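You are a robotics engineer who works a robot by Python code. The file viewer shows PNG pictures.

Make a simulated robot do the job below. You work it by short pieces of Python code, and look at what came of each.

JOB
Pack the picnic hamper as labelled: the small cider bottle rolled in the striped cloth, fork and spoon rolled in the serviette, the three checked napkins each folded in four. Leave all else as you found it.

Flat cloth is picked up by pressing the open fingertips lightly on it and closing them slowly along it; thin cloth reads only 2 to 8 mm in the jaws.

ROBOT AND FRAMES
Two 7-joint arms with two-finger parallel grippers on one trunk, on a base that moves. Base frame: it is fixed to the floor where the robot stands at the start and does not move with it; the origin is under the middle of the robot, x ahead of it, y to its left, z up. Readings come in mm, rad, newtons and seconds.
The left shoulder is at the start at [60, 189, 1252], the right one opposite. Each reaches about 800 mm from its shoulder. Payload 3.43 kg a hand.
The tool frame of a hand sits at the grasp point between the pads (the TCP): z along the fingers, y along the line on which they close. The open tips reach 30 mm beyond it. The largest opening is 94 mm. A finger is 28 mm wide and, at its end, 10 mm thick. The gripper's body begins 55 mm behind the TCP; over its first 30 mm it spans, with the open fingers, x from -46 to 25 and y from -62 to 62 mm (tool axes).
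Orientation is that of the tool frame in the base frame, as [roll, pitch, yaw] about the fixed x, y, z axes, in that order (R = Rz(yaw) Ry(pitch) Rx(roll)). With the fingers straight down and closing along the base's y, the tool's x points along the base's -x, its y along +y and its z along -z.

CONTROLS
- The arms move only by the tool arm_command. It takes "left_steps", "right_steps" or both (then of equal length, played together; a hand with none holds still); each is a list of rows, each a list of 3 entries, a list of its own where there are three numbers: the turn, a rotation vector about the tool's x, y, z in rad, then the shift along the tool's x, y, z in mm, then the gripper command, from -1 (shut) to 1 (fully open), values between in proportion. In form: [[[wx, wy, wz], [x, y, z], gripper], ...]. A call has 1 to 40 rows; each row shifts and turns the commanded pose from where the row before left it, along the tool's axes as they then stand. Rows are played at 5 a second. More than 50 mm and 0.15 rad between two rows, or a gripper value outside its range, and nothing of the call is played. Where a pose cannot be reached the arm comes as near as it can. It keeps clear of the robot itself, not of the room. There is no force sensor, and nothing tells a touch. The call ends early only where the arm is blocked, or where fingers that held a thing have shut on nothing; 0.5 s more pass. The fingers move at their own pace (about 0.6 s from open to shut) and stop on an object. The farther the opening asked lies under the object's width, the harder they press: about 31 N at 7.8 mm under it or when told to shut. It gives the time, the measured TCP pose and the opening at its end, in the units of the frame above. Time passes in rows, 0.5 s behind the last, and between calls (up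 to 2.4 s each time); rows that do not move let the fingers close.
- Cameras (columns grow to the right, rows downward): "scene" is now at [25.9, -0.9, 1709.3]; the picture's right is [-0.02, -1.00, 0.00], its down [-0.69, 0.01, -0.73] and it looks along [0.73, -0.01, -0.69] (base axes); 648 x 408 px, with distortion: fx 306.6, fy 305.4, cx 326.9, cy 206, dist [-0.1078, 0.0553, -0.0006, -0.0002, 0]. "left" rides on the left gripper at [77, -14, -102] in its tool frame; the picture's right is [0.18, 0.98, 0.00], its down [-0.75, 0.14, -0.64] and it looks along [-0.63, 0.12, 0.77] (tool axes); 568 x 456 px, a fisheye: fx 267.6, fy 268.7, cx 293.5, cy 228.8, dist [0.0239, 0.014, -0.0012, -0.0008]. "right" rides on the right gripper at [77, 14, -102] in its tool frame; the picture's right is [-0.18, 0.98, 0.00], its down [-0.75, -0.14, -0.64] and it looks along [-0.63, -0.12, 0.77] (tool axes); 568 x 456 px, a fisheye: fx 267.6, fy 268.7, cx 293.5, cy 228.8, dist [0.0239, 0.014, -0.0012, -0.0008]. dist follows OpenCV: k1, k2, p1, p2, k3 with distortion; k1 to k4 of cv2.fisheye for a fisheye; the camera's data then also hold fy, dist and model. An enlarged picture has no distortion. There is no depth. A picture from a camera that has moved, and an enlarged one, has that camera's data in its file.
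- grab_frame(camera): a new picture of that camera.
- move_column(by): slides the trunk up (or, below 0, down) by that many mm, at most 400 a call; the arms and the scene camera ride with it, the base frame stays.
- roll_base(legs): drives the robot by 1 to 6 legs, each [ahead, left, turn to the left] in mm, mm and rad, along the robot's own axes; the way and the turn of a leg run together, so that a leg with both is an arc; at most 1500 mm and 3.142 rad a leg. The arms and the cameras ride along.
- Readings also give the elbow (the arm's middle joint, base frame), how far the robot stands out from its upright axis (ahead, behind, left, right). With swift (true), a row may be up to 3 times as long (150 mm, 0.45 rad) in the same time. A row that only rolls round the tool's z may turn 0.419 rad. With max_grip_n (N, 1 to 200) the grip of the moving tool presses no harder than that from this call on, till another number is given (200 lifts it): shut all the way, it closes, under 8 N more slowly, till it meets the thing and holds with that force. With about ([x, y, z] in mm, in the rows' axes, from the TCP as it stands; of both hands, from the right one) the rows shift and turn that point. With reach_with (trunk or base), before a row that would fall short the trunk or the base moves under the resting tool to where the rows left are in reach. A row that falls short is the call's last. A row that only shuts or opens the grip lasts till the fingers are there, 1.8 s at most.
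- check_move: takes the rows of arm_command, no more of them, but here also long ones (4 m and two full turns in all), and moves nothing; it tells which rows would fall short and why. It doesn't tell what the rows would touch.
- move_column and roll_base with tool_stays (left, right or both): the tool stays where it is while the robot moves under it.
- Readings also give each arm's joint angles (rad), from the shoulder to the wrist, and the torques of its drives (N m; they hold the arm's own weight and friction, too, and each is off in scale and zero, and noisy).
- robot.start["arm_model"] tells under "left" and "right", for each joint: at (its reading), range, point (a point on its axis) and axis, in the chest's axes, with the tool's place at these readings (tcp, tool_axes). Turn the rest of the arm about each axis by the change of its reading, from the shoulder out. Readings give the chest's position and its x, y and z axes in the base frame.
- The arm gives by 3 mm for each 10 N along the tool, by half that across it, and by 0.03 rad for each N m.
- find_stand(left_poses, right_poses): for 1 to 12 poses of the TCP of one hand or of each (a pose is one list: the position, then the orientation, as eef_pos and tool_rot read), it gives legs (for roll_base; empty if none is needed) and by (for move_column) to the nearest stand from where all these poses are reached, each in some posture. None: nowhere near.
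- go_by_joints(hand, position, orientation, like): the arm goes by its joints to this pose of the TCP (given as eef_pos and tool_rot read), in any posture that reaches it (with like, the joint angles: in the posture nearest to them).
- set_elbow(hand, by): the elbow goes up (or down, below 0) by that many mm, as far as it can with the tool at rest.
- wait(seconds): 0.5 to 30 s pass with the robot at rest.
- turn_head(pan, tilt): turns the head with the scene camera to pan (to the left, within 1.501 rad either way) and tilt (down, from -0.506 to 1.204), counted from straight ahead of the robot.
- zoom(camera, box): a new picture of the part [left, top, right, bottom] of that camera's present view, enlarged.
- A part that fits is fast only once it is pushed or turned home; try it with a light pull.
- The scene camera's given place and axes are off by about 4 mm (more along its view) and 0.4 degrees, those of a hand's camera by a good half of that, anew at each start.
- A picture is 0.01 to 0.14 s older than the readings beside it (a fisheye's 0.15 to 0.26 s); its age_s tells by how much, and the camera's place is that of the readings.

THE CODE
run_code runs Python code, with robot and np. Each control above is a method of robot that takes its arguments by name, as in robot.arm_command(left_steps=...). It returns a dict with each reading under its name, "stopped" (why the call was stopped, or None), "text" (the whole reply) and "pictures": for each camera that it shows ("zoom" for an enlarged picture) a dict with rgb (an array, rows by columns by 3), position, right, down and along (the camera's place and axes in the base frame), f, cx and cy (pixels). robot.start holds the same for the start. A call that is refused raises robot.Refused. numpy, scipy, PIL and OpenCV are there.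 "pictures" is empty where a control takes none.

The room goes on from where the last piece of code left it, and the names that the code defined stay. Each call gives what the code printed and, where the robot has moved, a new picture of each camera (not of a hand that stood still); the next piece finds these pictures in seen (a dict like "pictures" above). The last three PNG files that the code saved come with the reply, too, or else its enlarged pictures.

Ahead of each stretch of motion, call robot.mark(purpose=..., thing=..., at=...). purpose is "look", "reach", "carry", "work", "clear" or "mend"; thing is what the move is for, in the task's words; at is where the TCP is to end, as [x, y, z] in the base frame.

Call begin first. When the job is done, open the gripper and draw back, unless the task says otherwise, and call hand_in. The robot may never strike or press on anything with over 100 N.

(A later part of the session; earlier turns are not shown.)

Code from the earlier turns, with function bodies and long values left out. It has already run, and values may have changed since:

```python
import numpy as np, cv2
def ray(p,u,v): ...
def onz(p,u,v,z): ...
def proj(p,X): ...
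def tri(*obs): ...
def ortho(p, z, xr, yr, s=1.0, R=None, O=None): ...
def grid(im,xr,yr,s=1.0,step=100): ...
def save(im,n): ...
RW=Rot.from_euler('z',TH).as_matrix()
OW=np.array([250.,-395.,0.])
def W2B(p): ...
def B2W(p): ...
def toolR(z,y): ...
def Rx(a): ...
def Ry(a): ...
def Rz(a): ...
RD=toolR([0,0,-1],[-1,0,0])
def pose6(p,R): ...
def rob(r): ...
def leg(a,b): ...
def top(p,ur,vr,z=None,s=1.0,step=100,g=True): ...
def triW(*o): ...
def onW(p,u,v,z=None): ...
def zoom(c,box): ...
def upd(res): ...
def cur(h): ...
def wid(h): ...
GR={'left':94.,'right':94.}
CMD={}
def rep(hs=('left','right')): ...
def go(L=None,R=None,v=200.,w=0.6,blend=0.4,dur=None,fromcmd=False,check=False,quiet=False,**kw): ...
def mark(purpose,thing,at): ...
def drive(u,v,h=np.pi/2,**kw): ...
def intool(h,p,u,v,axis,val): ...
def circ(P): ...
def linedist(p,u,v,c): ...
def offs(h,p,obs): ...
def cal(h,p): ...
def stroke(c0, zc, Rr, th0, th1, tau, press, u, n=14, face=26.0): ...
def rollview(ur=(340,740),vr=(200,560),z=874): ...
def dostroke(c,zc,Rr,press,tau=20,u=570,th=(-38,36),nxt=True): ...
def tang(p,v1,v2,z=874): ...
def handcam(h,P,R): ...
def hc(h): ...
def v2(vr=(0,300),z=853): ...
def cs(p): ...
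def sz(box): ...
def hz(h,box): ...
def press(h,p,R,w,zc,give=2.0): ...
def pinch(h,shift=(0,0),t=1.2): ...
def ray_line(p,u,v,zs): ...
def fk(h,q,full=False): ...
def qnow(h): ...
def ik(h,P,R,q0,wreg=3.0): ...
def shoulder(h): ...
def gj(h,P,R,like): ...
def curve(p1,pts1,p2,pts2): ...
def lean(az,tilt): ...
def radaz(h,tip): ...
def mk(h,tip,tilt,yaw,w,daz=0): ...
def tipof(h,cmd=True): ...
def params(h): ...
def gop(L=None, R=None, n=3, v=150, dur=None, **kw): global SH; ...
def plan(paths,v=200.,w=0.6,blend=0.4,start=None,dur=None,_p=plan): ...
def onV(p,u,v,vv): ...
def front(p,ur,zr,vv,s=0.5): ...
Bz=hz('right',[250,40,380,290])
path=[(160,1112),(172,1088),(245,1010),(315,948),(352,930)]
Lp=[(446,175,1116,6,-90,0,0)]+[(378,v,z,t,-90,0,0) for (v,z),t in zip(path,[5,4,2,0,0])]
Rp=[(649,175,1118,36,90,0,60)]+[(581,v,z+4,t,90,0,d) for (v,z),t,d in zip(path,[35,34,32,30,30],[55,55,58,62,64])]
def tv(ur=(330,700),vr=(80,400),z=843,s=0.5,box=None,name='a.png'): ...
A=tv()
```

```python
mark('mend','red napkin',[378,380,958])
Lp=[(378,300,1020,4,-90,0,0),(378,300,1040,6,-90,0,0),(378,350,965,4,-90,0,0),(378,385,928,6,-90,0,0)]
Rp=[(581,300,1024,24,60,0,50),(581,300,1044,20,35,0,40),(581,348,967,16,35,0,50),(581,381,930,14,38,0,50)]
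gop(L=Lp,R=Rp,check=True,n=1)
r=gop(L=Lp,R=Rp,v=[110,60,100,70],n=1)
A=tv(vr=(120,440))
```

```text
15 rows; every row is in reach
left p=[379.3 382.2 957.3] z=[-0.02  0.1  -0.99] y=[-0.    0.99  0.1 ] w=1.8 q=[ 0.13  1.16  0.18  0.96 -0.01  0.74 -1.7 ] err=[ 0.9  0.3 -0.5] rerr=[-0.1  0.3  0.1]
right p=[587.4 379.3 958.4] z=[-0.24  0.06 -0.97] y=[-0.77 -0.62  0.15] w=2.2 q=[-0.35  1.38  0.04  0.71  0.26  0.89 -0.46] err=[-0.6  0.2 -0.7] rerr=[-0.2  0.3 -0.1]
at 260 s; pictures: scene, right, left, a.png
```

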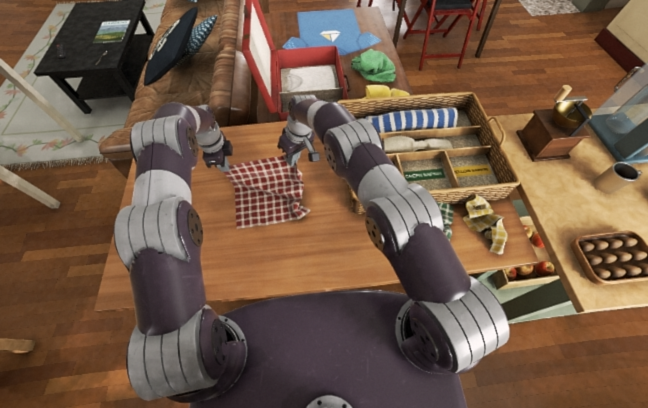

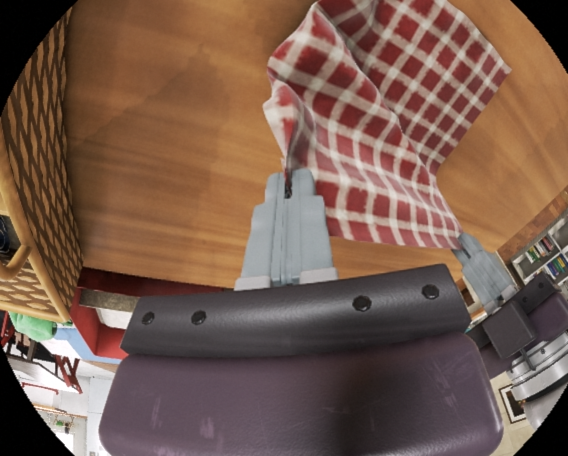

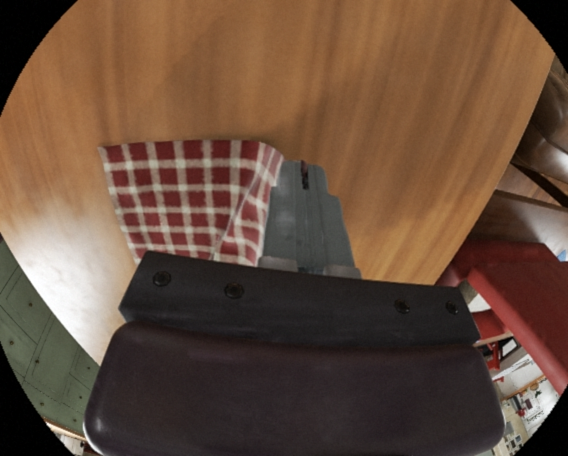

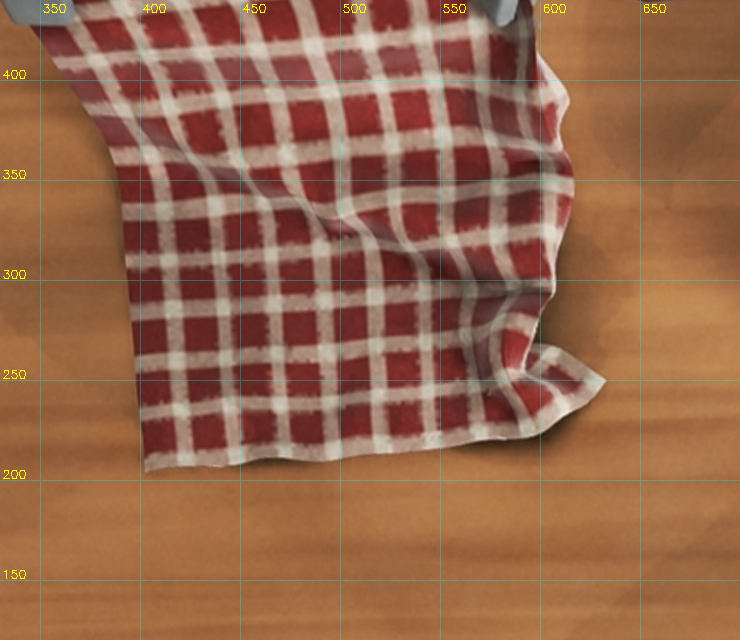

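```python
Lp=[(378,350,1020,12,-90,0,0),(378,345,1112,24,-90,0,0)]
Rp=[(581,350,1022,28,80,0,40),(581,345,1114,40,105,0,32)]
gop(L=Lp,R=Rp,check=True,n=2)
r=gop(L=Lp,R=Rp,v=[120,120],n=2)
A=sz([190,100,340,200]); save(A['rgb'],'a.png'); save(front(A,(340,660),(840,1170),345),'b.png')
```

```text
13 rows; every row is in reach
left p=[ 380.5  333.4 1138.9] z=[-0.06  0.4  -0.92] y=[0.01 0.92 0.4 ] w=1.8 q=[ 0.13  0.44  0.33  1.55 -0.02  0.41 -1.7 ] err=[ 0.8  0.5 -0.5] rerr=[-0.4  0.3 -0. ]
right p=[ 598.1  334.4 1136.6] z=[-0.55  0.34 -0.76] y=[ 0.11 -0.88 -0.47] w=2.2 q=[-0.26  0.48  0.51  1.33  1.07  0.52 -2.44] err=[ 0.7 -0.4 -0.4] rerr=[-0.1  0.3  0.1]
at 264 s; pictures: scene, right, left, a.png, b.png
```

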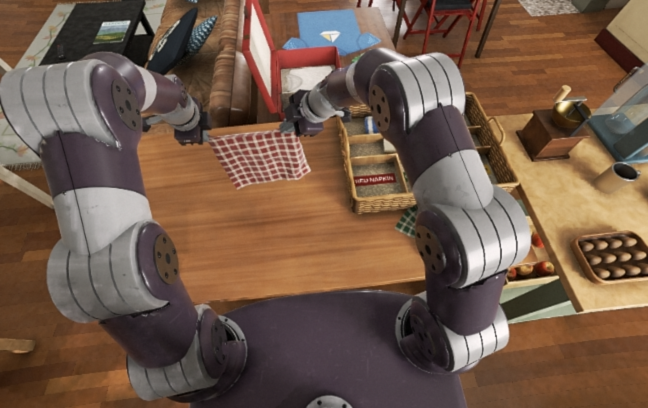

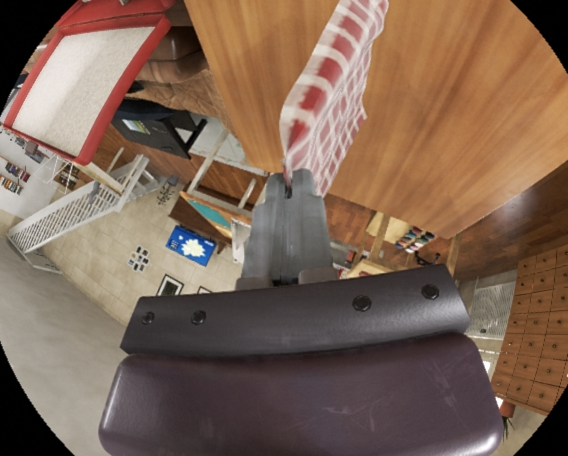

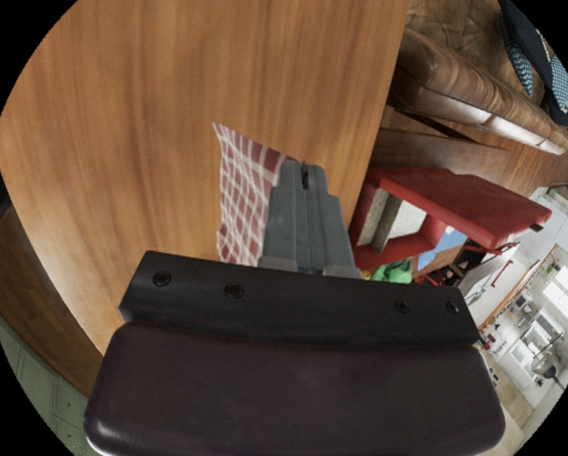

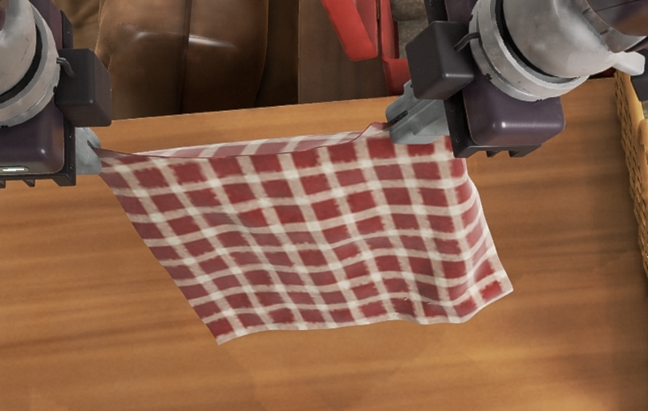

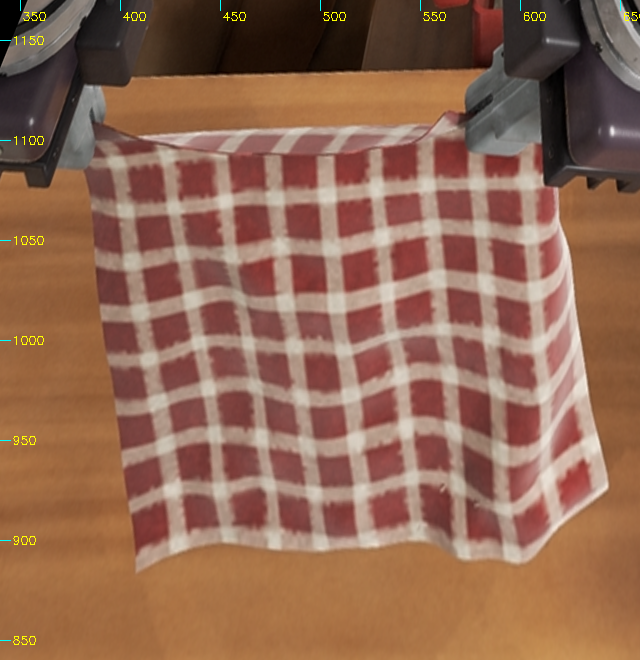

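```python
mark('work','red napkin',[378,160,958])
path=[(335,1088),(270,1014),(203,950),(160,930)]
Lp=[(378,v,z-2,t,-90,0,0) for (v,z),t in zip(path,[20,10,2,0])]
Rp=[(582,v,z+2,t,y,0,d) for (v,z),t,y,d in zip(path,[38,35,32,30],[108,112,116,118],[34,38,42,44])]
gop(L=Lp,R=Rp,check=True,n=1)
r=gop(L=Lp,R=Rp,v=[70,110,110,70],n=1)
A=tv(vr=(120,440))
```

```text
11 rows; every row is in reach
left p=[377.9 160.3 957.7] z=[-0.  0. -1.] y=[0. 1. 0.] w=1.8 q=[ 0.22  0.61  0.48  1.84 -0.02  0.21 -1.77] err=[-0.1  0.3 -0.3] rerr=[ 0.1  0.2 -0. ]
right p=[597.3 157.5 956.9] z=[-0.5   0.08 -0.86] y=[ 0.39 -0.87 -0.3 ] w=2.2 q=[-0.39  0.26  1.27  1.22  1.4   0.45 -2.97] err=[ 0.5 -0.2 -1.1] rerr=[0.  0.5 0.1]
at 269 s; pictures: scene, right, left, a.png
```

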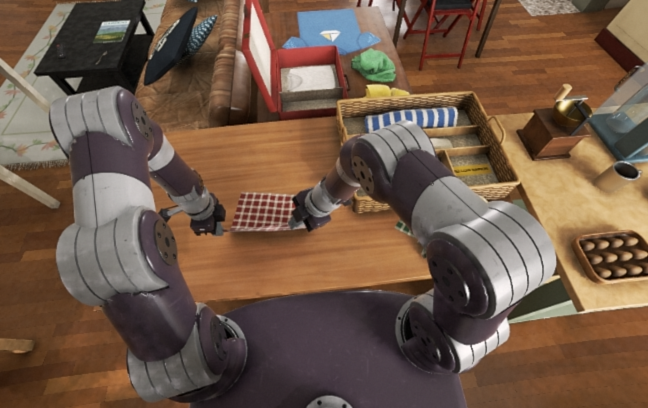

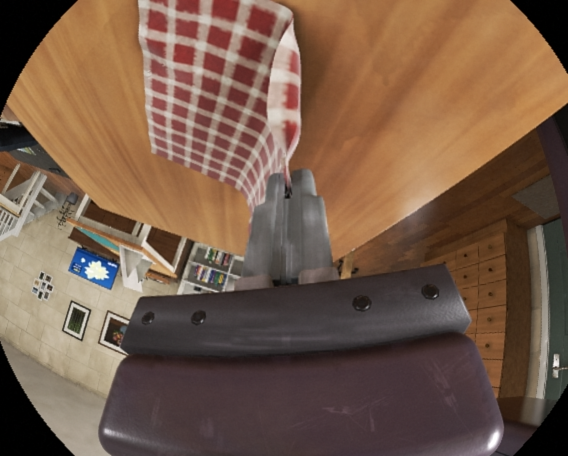

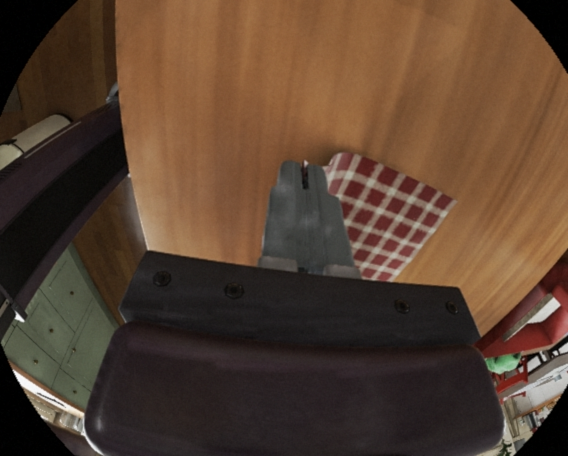

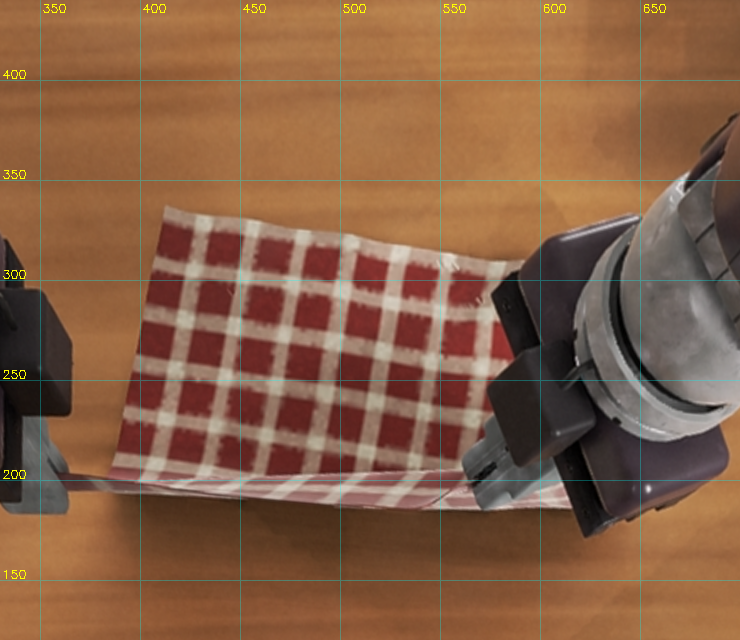

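```python
save(np.hstack([top(hc('left'),(340,540),(130,370),z=843,s=0.5,step=50),top(hc('right'),(400,720),(130,370),z=843,s=0.5,step=50)]),'b.png')
save(hz('left',[250,120,380,250])['rgb'],'c.png')
```

```text
at 269 s; pictures: b.png, c.png
```

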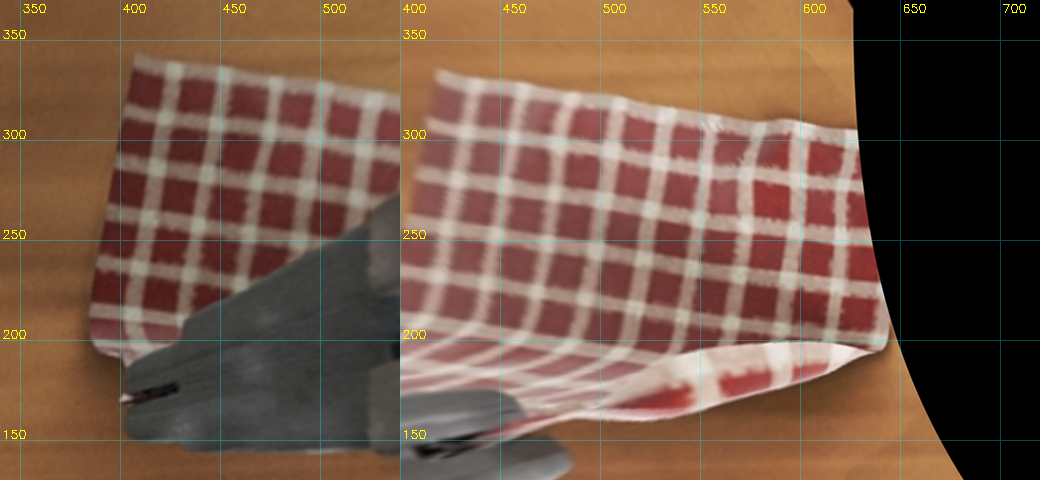

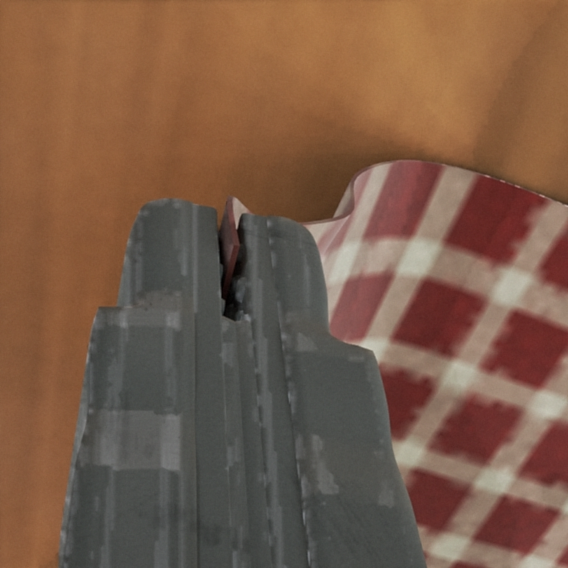

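```python
mark('work','red napkin',[416,328,882])
Lp=[(388,205,941,0,-93,0,0),(402,275,920,0,-97,0,0),(412,315,878,0,-99,0,0),(416,328,854,0,-99,0,0)]
Rp=[(590,175,930,22,95,0,44),(602,232,909,10,62,0,44),(611,264,872,3,42,0,44),(614,274,851,0,38,0,44)]
gop(L=Lp,R=Rp,check=True,n=1)
r=gop(L=Lp,R=Rp,v=[80,90,80,50],n=1)
A=tv(vr=(120,400))
save(np.hstack([top(hc('left'),(340,540),(130,370),z=845,s=0.5,step=50),top(hc('right'),(400,720),(130,370),z=845,s=0.5,step=50)]),'b.png')
```

```text
15 rows; every row is in reach
left p=[415.2 328.  883.1] z=[-0.  0. -1.] y=[0.16 0.99 0.  ] w=1.8 q=[ 0.07  1.22  0.21  1.09 -0.    0.62 -1.8 ] err=[-0.8  0.  -0.9] rerr=[0.1 0.1 0. ]
right p=[614.  275.  880.4] z=[-0.  0. -1.] y=[-0.79 -0.62 -0.  ] w=2.2 q=[-0.45  1.27  0.08  1.22  0.    0.56 -0.21] err=[-0.   1.  -0.6] rerr=[ 0.2  0.1 -0. ]
at 273 s; pictures: scene, right, left, a.png, b.png
```

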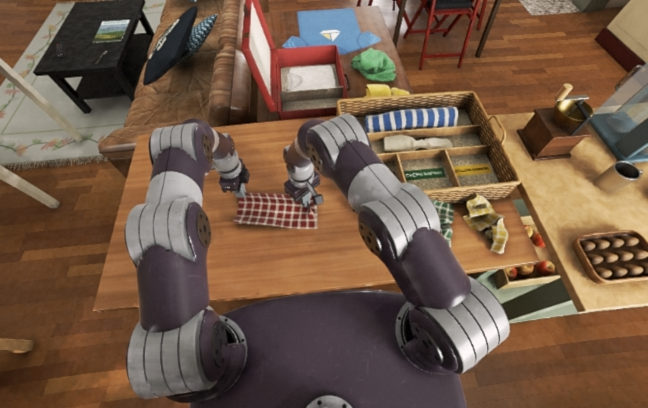

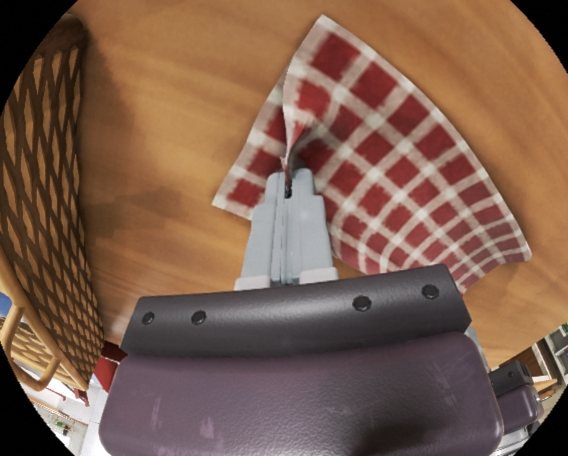

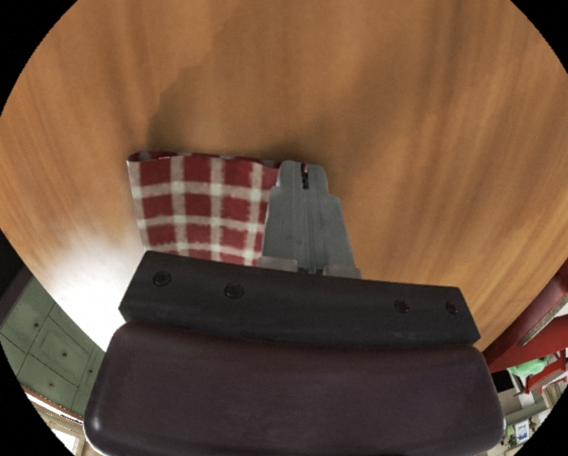

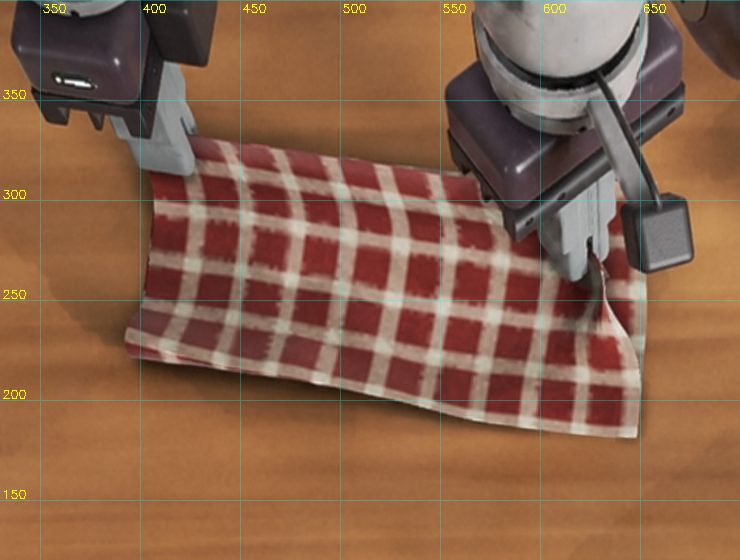

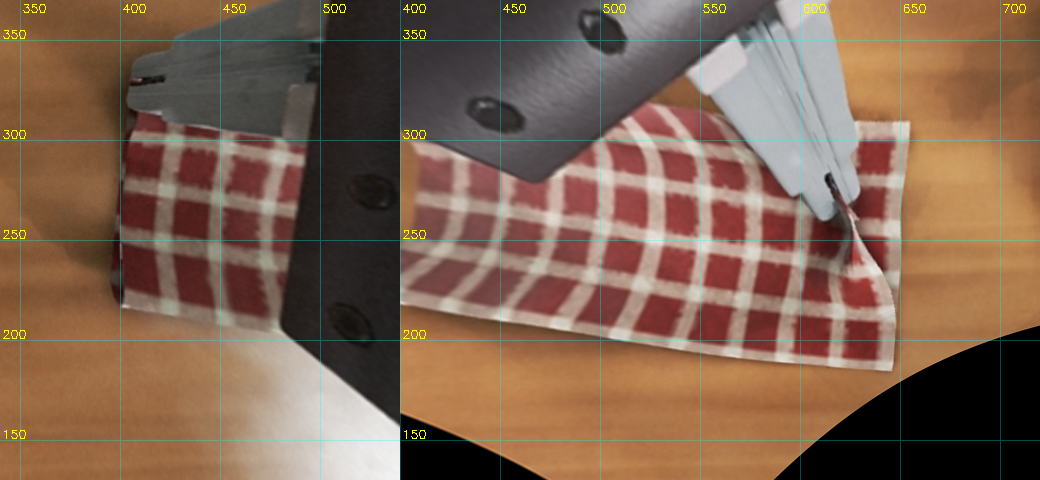

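```python
mark('clear','red napkin',[430,330,930])
Lp=[(416,329,848,0,-99,0,0),(416,329,848,0,-99,9,0),(417,336,848,0,-99,18,0),(419,352,848,0,-99,22,0),(415,345,895,0,-99,30,0),(370,310,935,0,-99,40,0)]
Rp=[(619,280,841,0,38,0,0),(621,282,841,0,38,8,0),(626,286,841,0,38,22,0),(632,291,841,0,38,38,0),(632,291,885,0,38,44,0),(640,262,935,0,20,44,0)]
r=gop(L=Lp,R=Rp,v=[30,30,30,40,90,120],dur=[0,0.2,0.4,0.5,0,0],n=1,blend=0.2)
A=tv(vr=(120,400))
```

```text
left p=[369.3 310.1 964.5] z=[-0.  0. -1.] y=[0.15 0.99 0.  ] w=38.3 q=[ 0.17  0.96  0.23  1.28 -0.    0.66 -1.9 ] err=[-0.7  0.1 -0.5] rerr=[0.1 0.1 0.1]
right p=[640.2 261.8 964.7] z=[-0.  0. -1.] y=[-0.94 -0.35  0.  ] w=42.9 q=[-0.41  0.98  0.12  1.46 -0.    0.58  0.07] err=[ 0.2 -0.2 -0.3] rerr=[0.2 0.1 0.3]
at 277 s; pictures: scene, right, left, a.png
```

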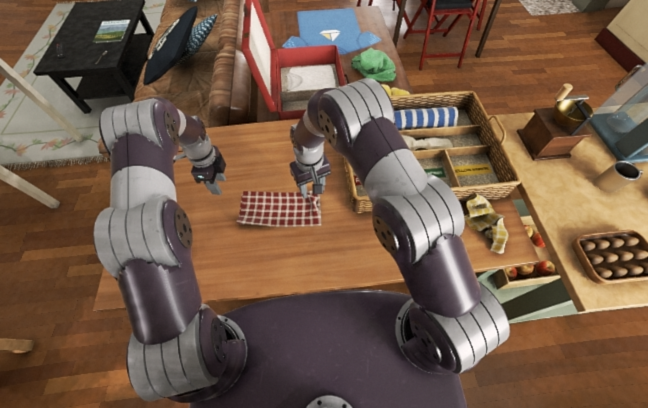

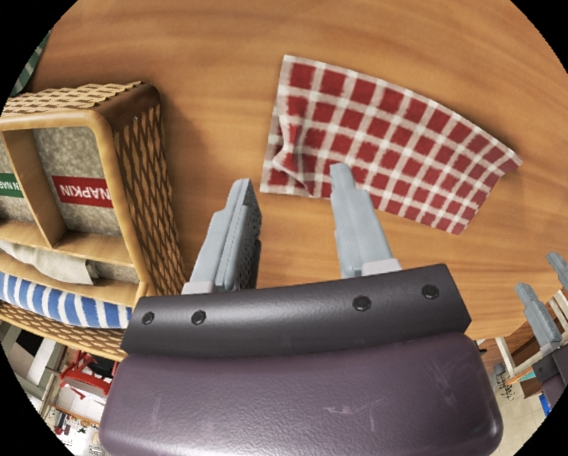

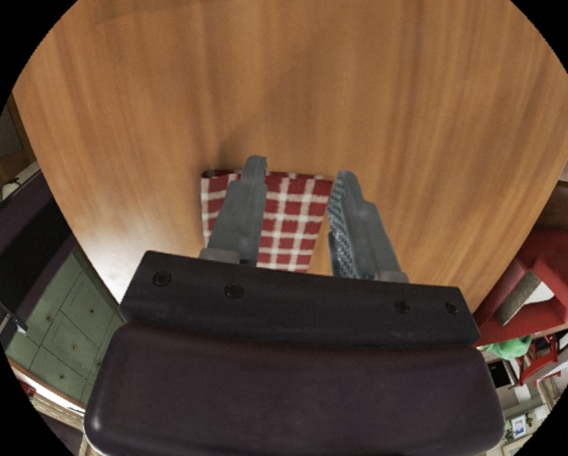

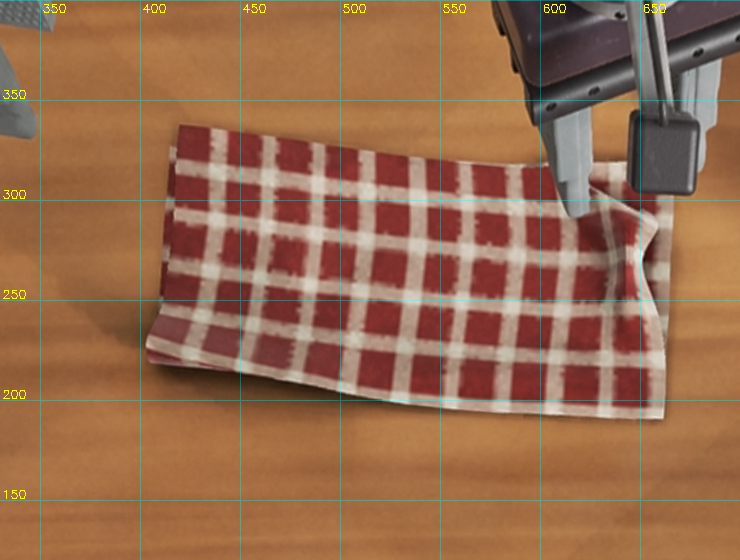

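```python
Bz=hz('right',[245,100,355,210]); save(Bz['rgb'],'b.png')
save(top(hc('right'),(390,700),(160,360),z=845,s=0.4,step=50),'c.png')
```

```text
at 277 s; pictures: b.png, c.png
```

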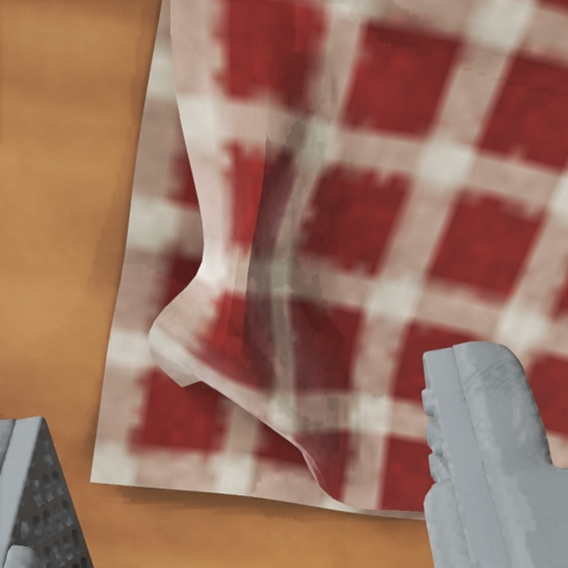

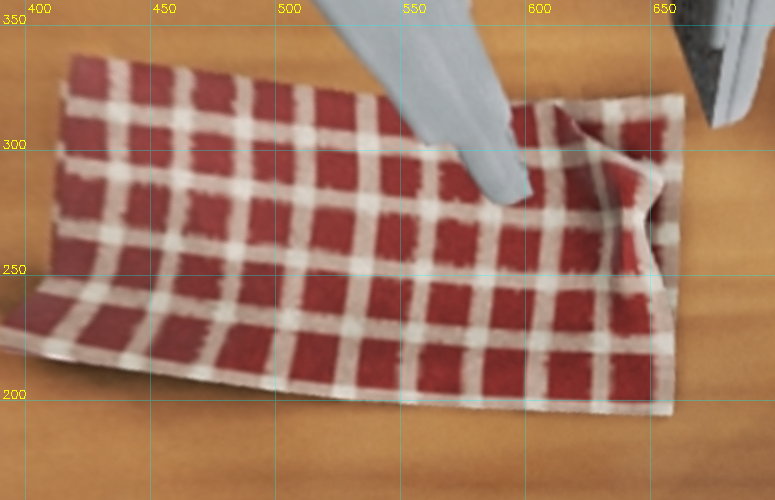

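```python
mark('reach','red napkin',[536,263,870])
for h in ('left','right'): CMD[h]=cur(h)
RM=Rz(-4)@RD
r=go(R=[([560,263,925],Rz(3)@RD,44),([536,263,895],RM,44)],L=[([330,290,975],CMD['left'][1],40),([300,275,985],Rz(-90)@RD,40)],v=[140,100],fromcmd=True)
e=press('right',(536,263),RM,44,871,give=3.5)
```

```text
left p=[300.2 275.6 985.3] z=[-0.  0. -1.] y=[0. 1. 0.] w=38.3 q=[ 0.32  0.86  0.26  1.38 -0.    0.64 -1.9 ] err=[0.2 0.6 0.3] rerr=[ 0.   0.1 -0.1]
right p=[536.  264.1 895. ] z=[-0. -0. -1.] y=[-1.    0.07  0.  ] w=42.9 q=[-0.59  1.33  0.04  1.06  0.    0.71  0.67] err=[0.  1.1 0. ] rerr=[-0.1  0.2 -0.3]
right p=[535.7 263.5 869.7] z=[-0.  0. -1.] y=[-1.    0.07  0.  ] w=42.9 q=[-0.59  1.41  0.03  0.99  0.    0.71  0.67] err=[-0.3  0.5  2.2] rerr=[ 0.   0.1 -0.3]
at 280 s; pictures: scene, right, left
```

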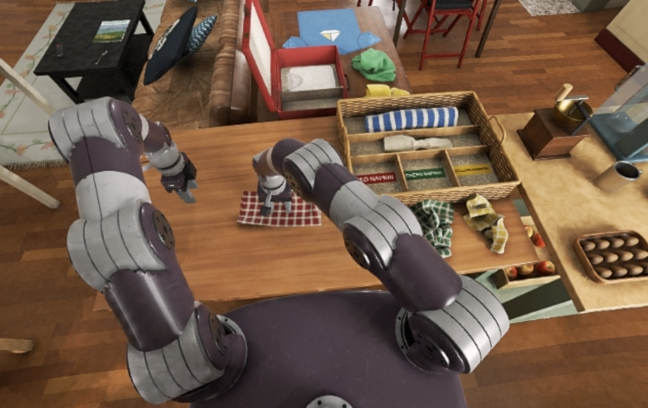

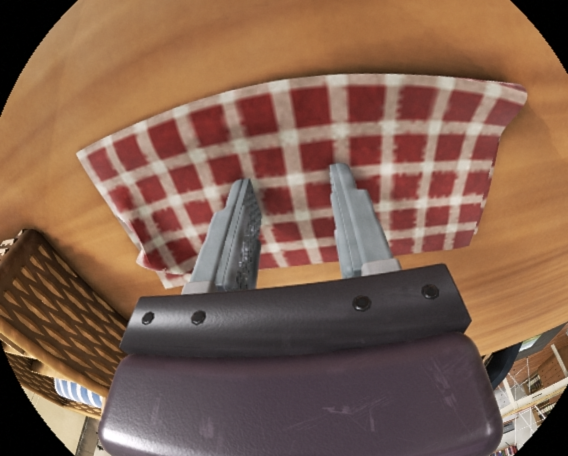

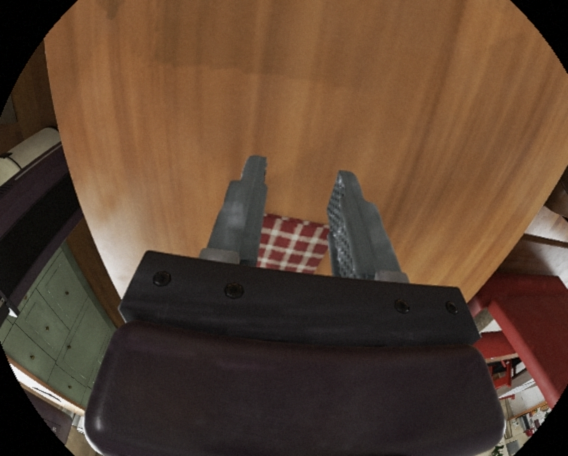

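```python
mark('work','red napkin',[536,263,868])
pinch('right',t=1.6)
A=tv(vr=(150,380)); save(hz('right',[70,60,540,300])['rgb'],'b.png')
```

```text
right p=[535.5 263.8 869.6] z=[ 0. -0. -1.] y=[-1.    0.07 -0.  ] w=2.0 q=[-0.6   1.41  0.03  0.99 -0.    0.71  0.68] err=[-0.5  0.8  2.1] rerr=[-0.  -0.1 -0.1]
at 284 s; pictures: scene, right, a.png, b.png
```

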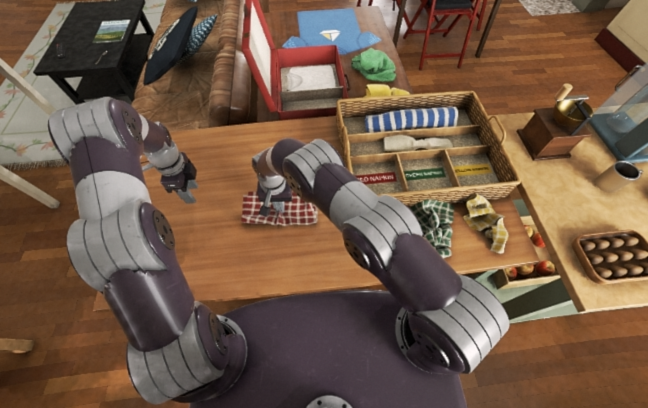

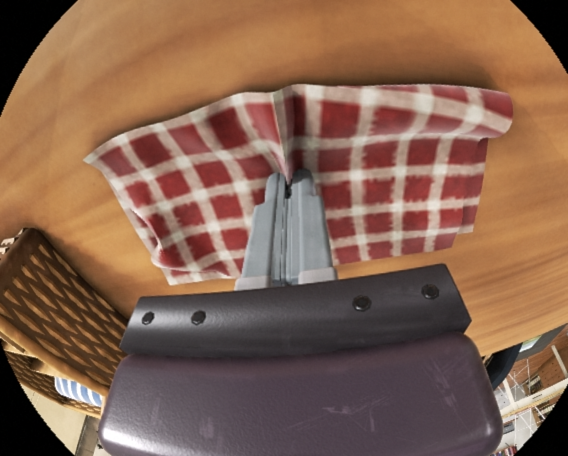

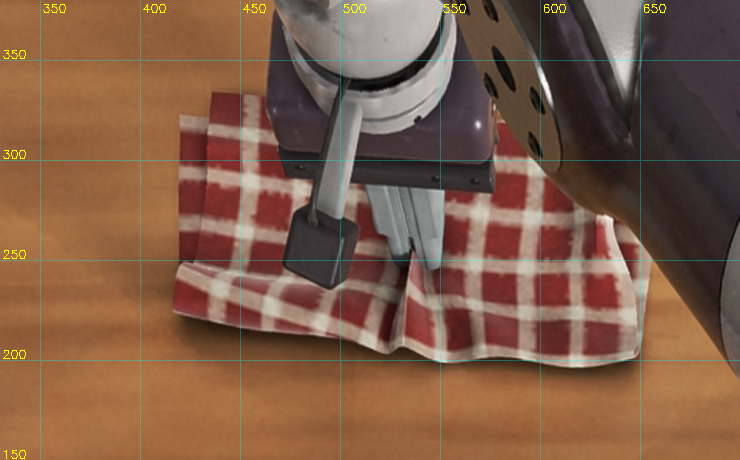

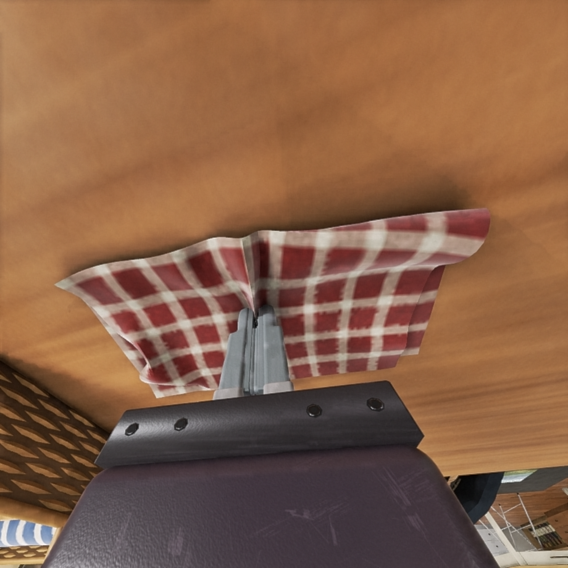

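```python
mark('mend','red napkin',[536,263,868])
p,R=CMD['right']
r=go(R=[(p,R,8),(p,R,46),(p,R,46),(p+[0,0,35],R,46),([640,250,960],Rz(10)@RD,44)],dur=[0.2,1.4,0.2,0,0],v=[50,50,50,80,140],blend=0.2,fromcmd=True)
A=tv(vr=(150,380)); save(top(hc('right'),(390,700),(160,360),z=845,s=0.4,step=50),'c.png')
```

```text
right p=[640.3 250.3 959.8] z=[-0.01  0.   -1.  ] y=[-0.99 -0.17  0.01] w=45.8 q=[-0.42  0.94  0.18  1.48  0.01  0.54  0.25] err=[ 0.3  0.3 -0.2] rerr=[ 0.1  0.3 -0.4]
at 289 s; pictures: scene, right, a.png, c.png
```

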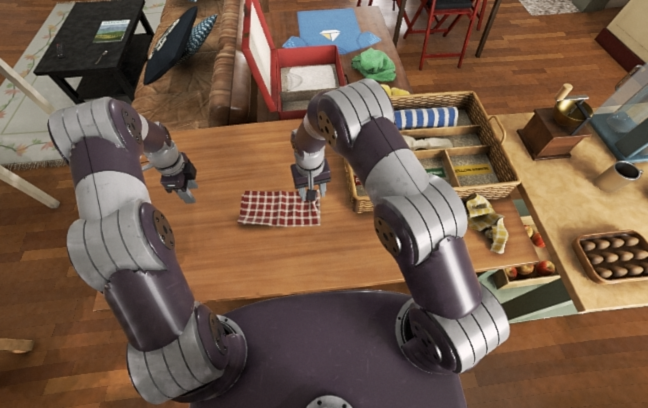

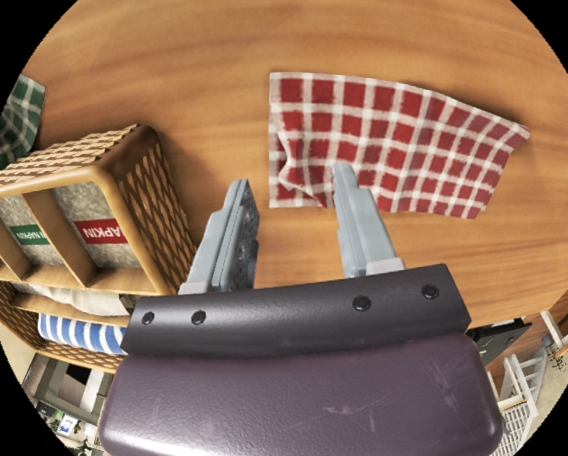

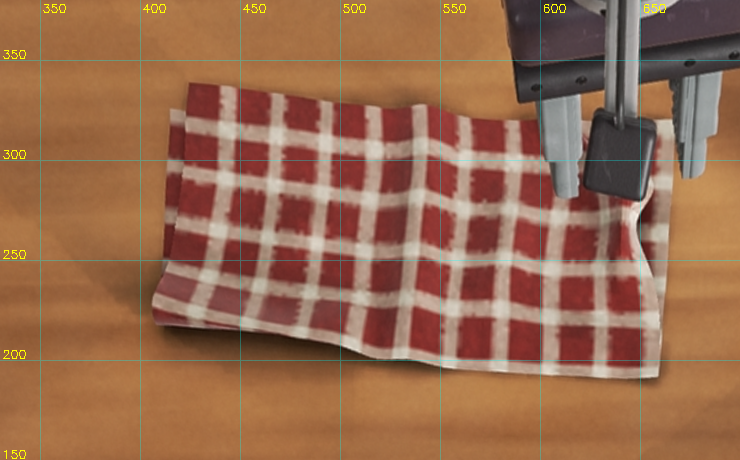

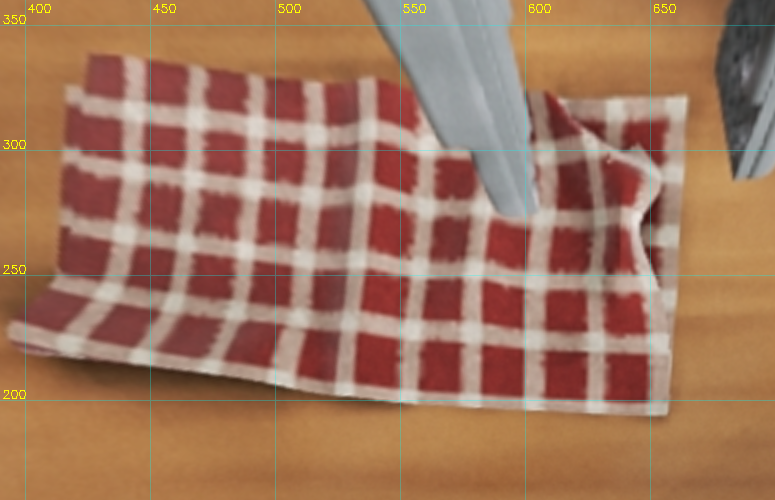

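```python
mark('reach','red napkin',[435,276,871])
RM=Rz(-5)@RD
r=go(L=[([390,276,945],Rz(-35)@RD,38),([434,276,892],RM,38)],R=[([720,230,1010],Rz(30)@RD,44),([790,200,1050],Rz(45)@RD,44)],v=[160,110],fromcmd=True,w=0.68)
save(top(hc('left'),(380,520),(200,350),z=843,s=0.25,step=20),'c.png')
```

```text
left p=[435.2 275.4 891.5] z=[-0. -0. -1.] y=[-1.    0.09  0.  ] w=38.3 q=[ 0.04  1.02  0.36  1.32 -0.    0.45 -0.12] err=[ 1.2 -0.6 -0.5] rerr=[-0.3  0.1  0.1]
right p=[ 789.5  200.8 1050.2] z=[-0.  0. -1.] y=[-0.71 -0.71  0.  ] w=45.8 q=[-0.1   0.5   0.25  1.9   0.01  0.49 -0.68] err=[-0.5  0.8  0.2] rerr=[ 0.1  0.2 -0.1]
at 293 s; pictures: scene, right, left, c.png
```

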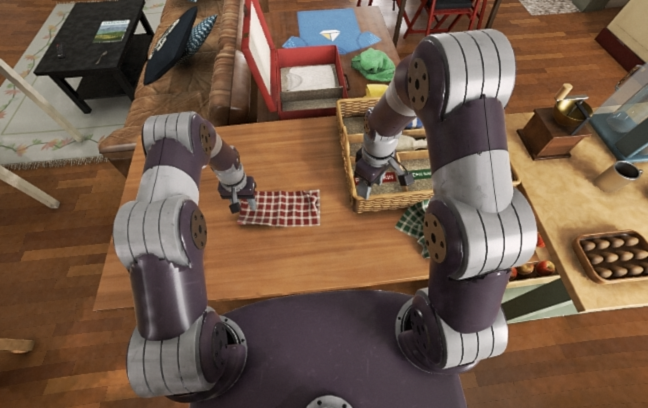

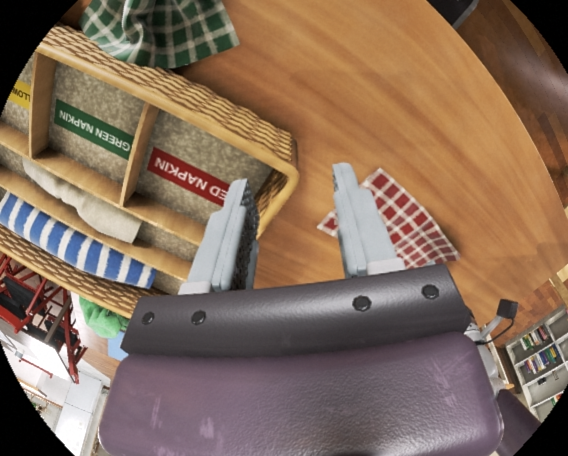

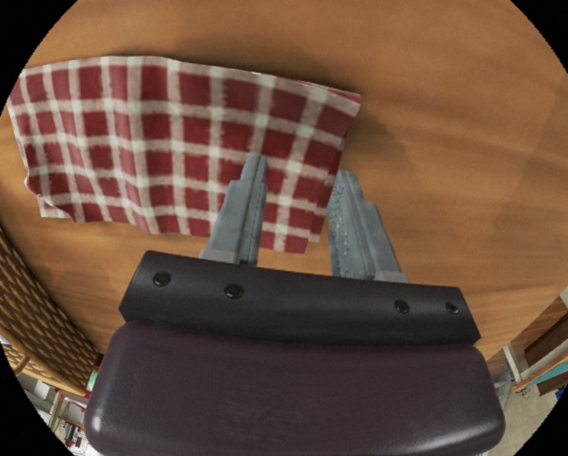

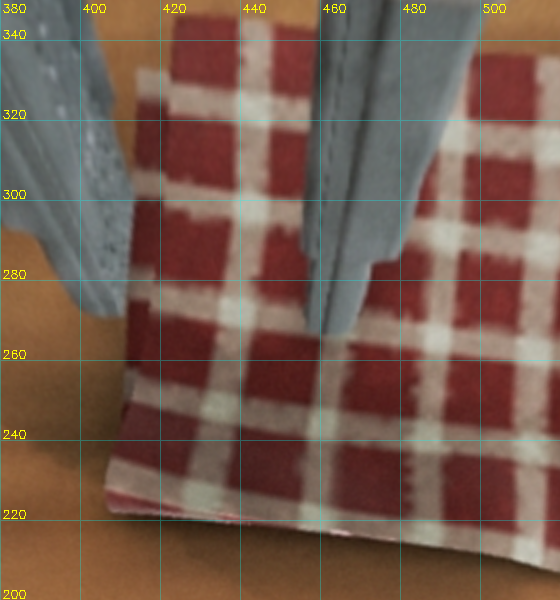

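```python
CMD['left']=cur('left'); GR['left']=38
e=press('left',(435.5,282),RM,38,872.5,give=2.8)
if 0.9<e<5:
    mark('work','red napkin',[436,282,870]); pinch('left',t=1.6)
save(hz('left',[200,60,400,260])['rgb'],'b.png')
```

```text
left p=[435.8 282.8 873.2] z=[-0.  0. -1.] y=[-1.   0.1  0. ] w=38.3 q=[ 0.03  1.11  0.34  1.24 -0.    0.44 -0.13] err=[0.3 0.8 3.5] rerr=[ 0.1  0.1 -0.5]
left p=[435.4 283.1 873.3] z=[-0.  0. -1.] y=[-1.    0.09  0.  ] w=2.2 q=[ 0.03  1.11  0.34  1.24 -0.    0.45 -0.13] err=[-0.1  1.1  3.6] rerr=[ 0.   0.1 -0.1]
at 298 s; pictures: scene, left, b.png
```

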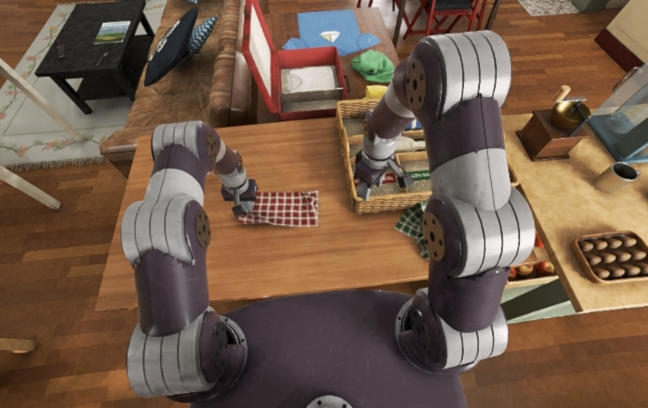

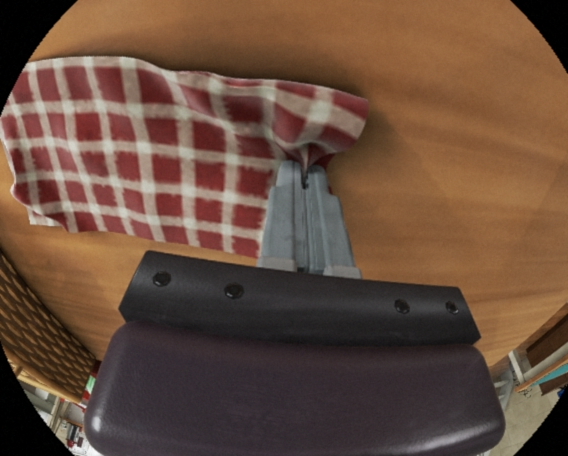

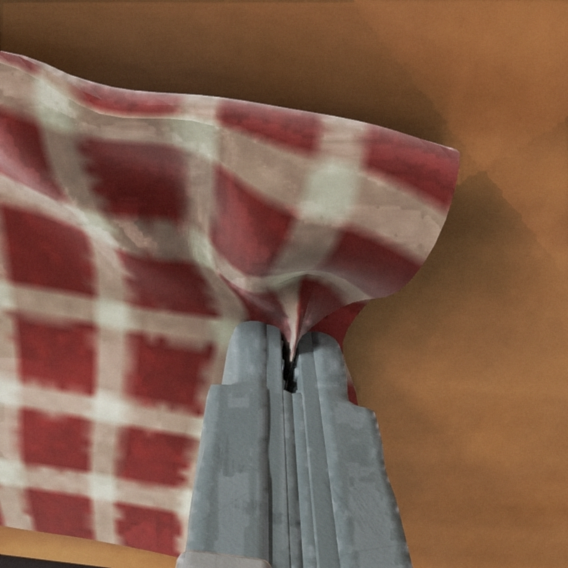

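```python
r=go(L=[([438,282,908],RM,0)],v=45,fromcmd=True)
A=sz([215,170,330,245]); save(A['rgb'],'a.png'); save(hz('left',[200,60,400,260])['rgb'],'b.png'); save(hz('right',[380,180,520,320])['rgb'],'c.png')
```

```text
left p=[437.  282.  908.9] z=[ 0. -0. -1.] y=[-1.    0.09 -0.  ] w=2.2 q=[ 0.03  1.    0.35  1.32 -0.    0.48 -0.12] err=[-1.  -0.   0.9] rerr=[-0.  -0.  -0.1]
at 301 s; pictures: scene, left, a.png, b.png, c.png
```

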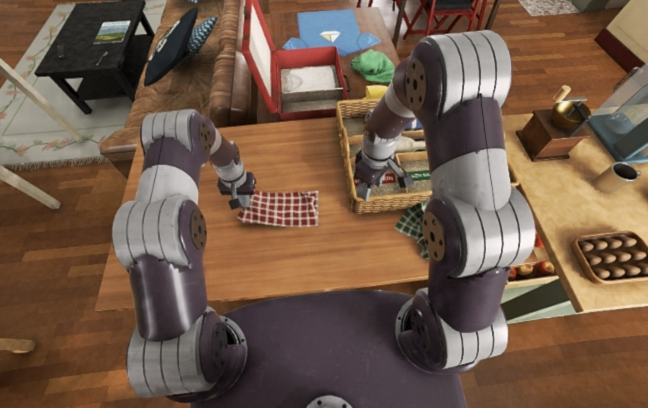

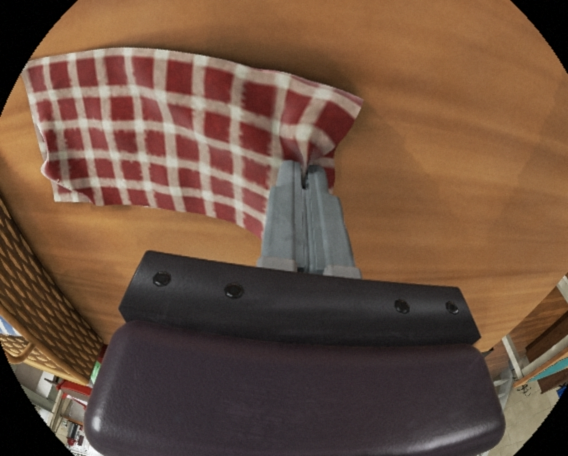

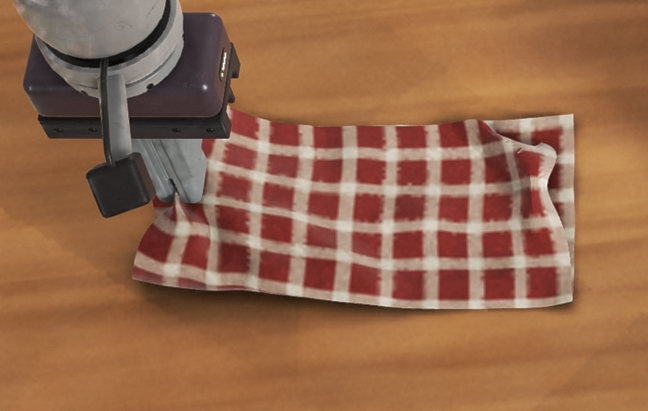

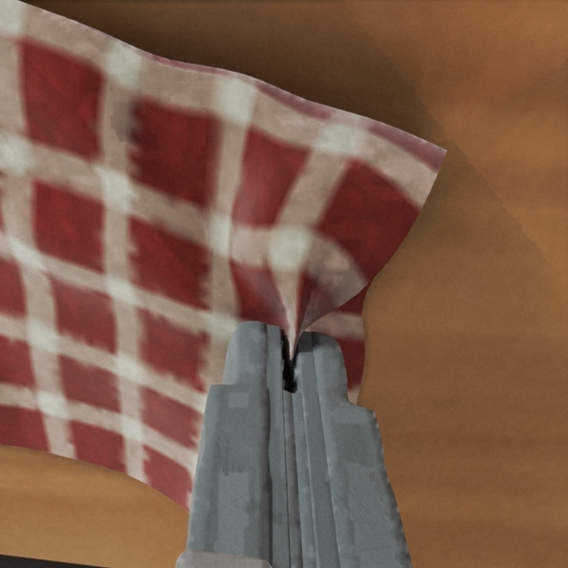

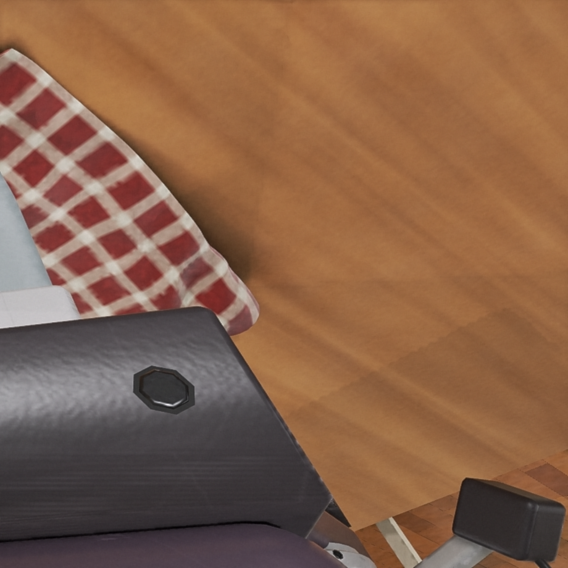

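```python
mark('mend','red napkin',[453,281,876])
e1=np.array([np.cos(np.radians(-5)),np.sin(np.radians(-5)),0]); p0=np.array([436,282,877.])
r=go(L=[(p0,RM,0),(p0+1*e1,RM,8),(p0+17*e1,RM,54)],v=50,dur=[0,0.2,1.0],blend=0.2,fromcmd=True)
save(hz('left',[200,60,400,260])['rgb'],'b.png');save(top(hc('left'),(380,520),(200,350),z=843,s=0.25,step=20),'c.png')
A=sz([215,170,330,245]); save(A['rgb'],'a.png')
```

```text
left p=[452.  280.6 876.9] z=[ 0.  0. -1.] y=[-1.    0.09 -0.  ] w=53.9 q=[-0.    1.08  0.36  1.26  0.    0.44 -0.09] err=[-1.   0.1 -0.1] rerr=[ 0.1 -0.  -0.1]
at 303 s; pictures: scene, left, b.png, c.png, a.png
```

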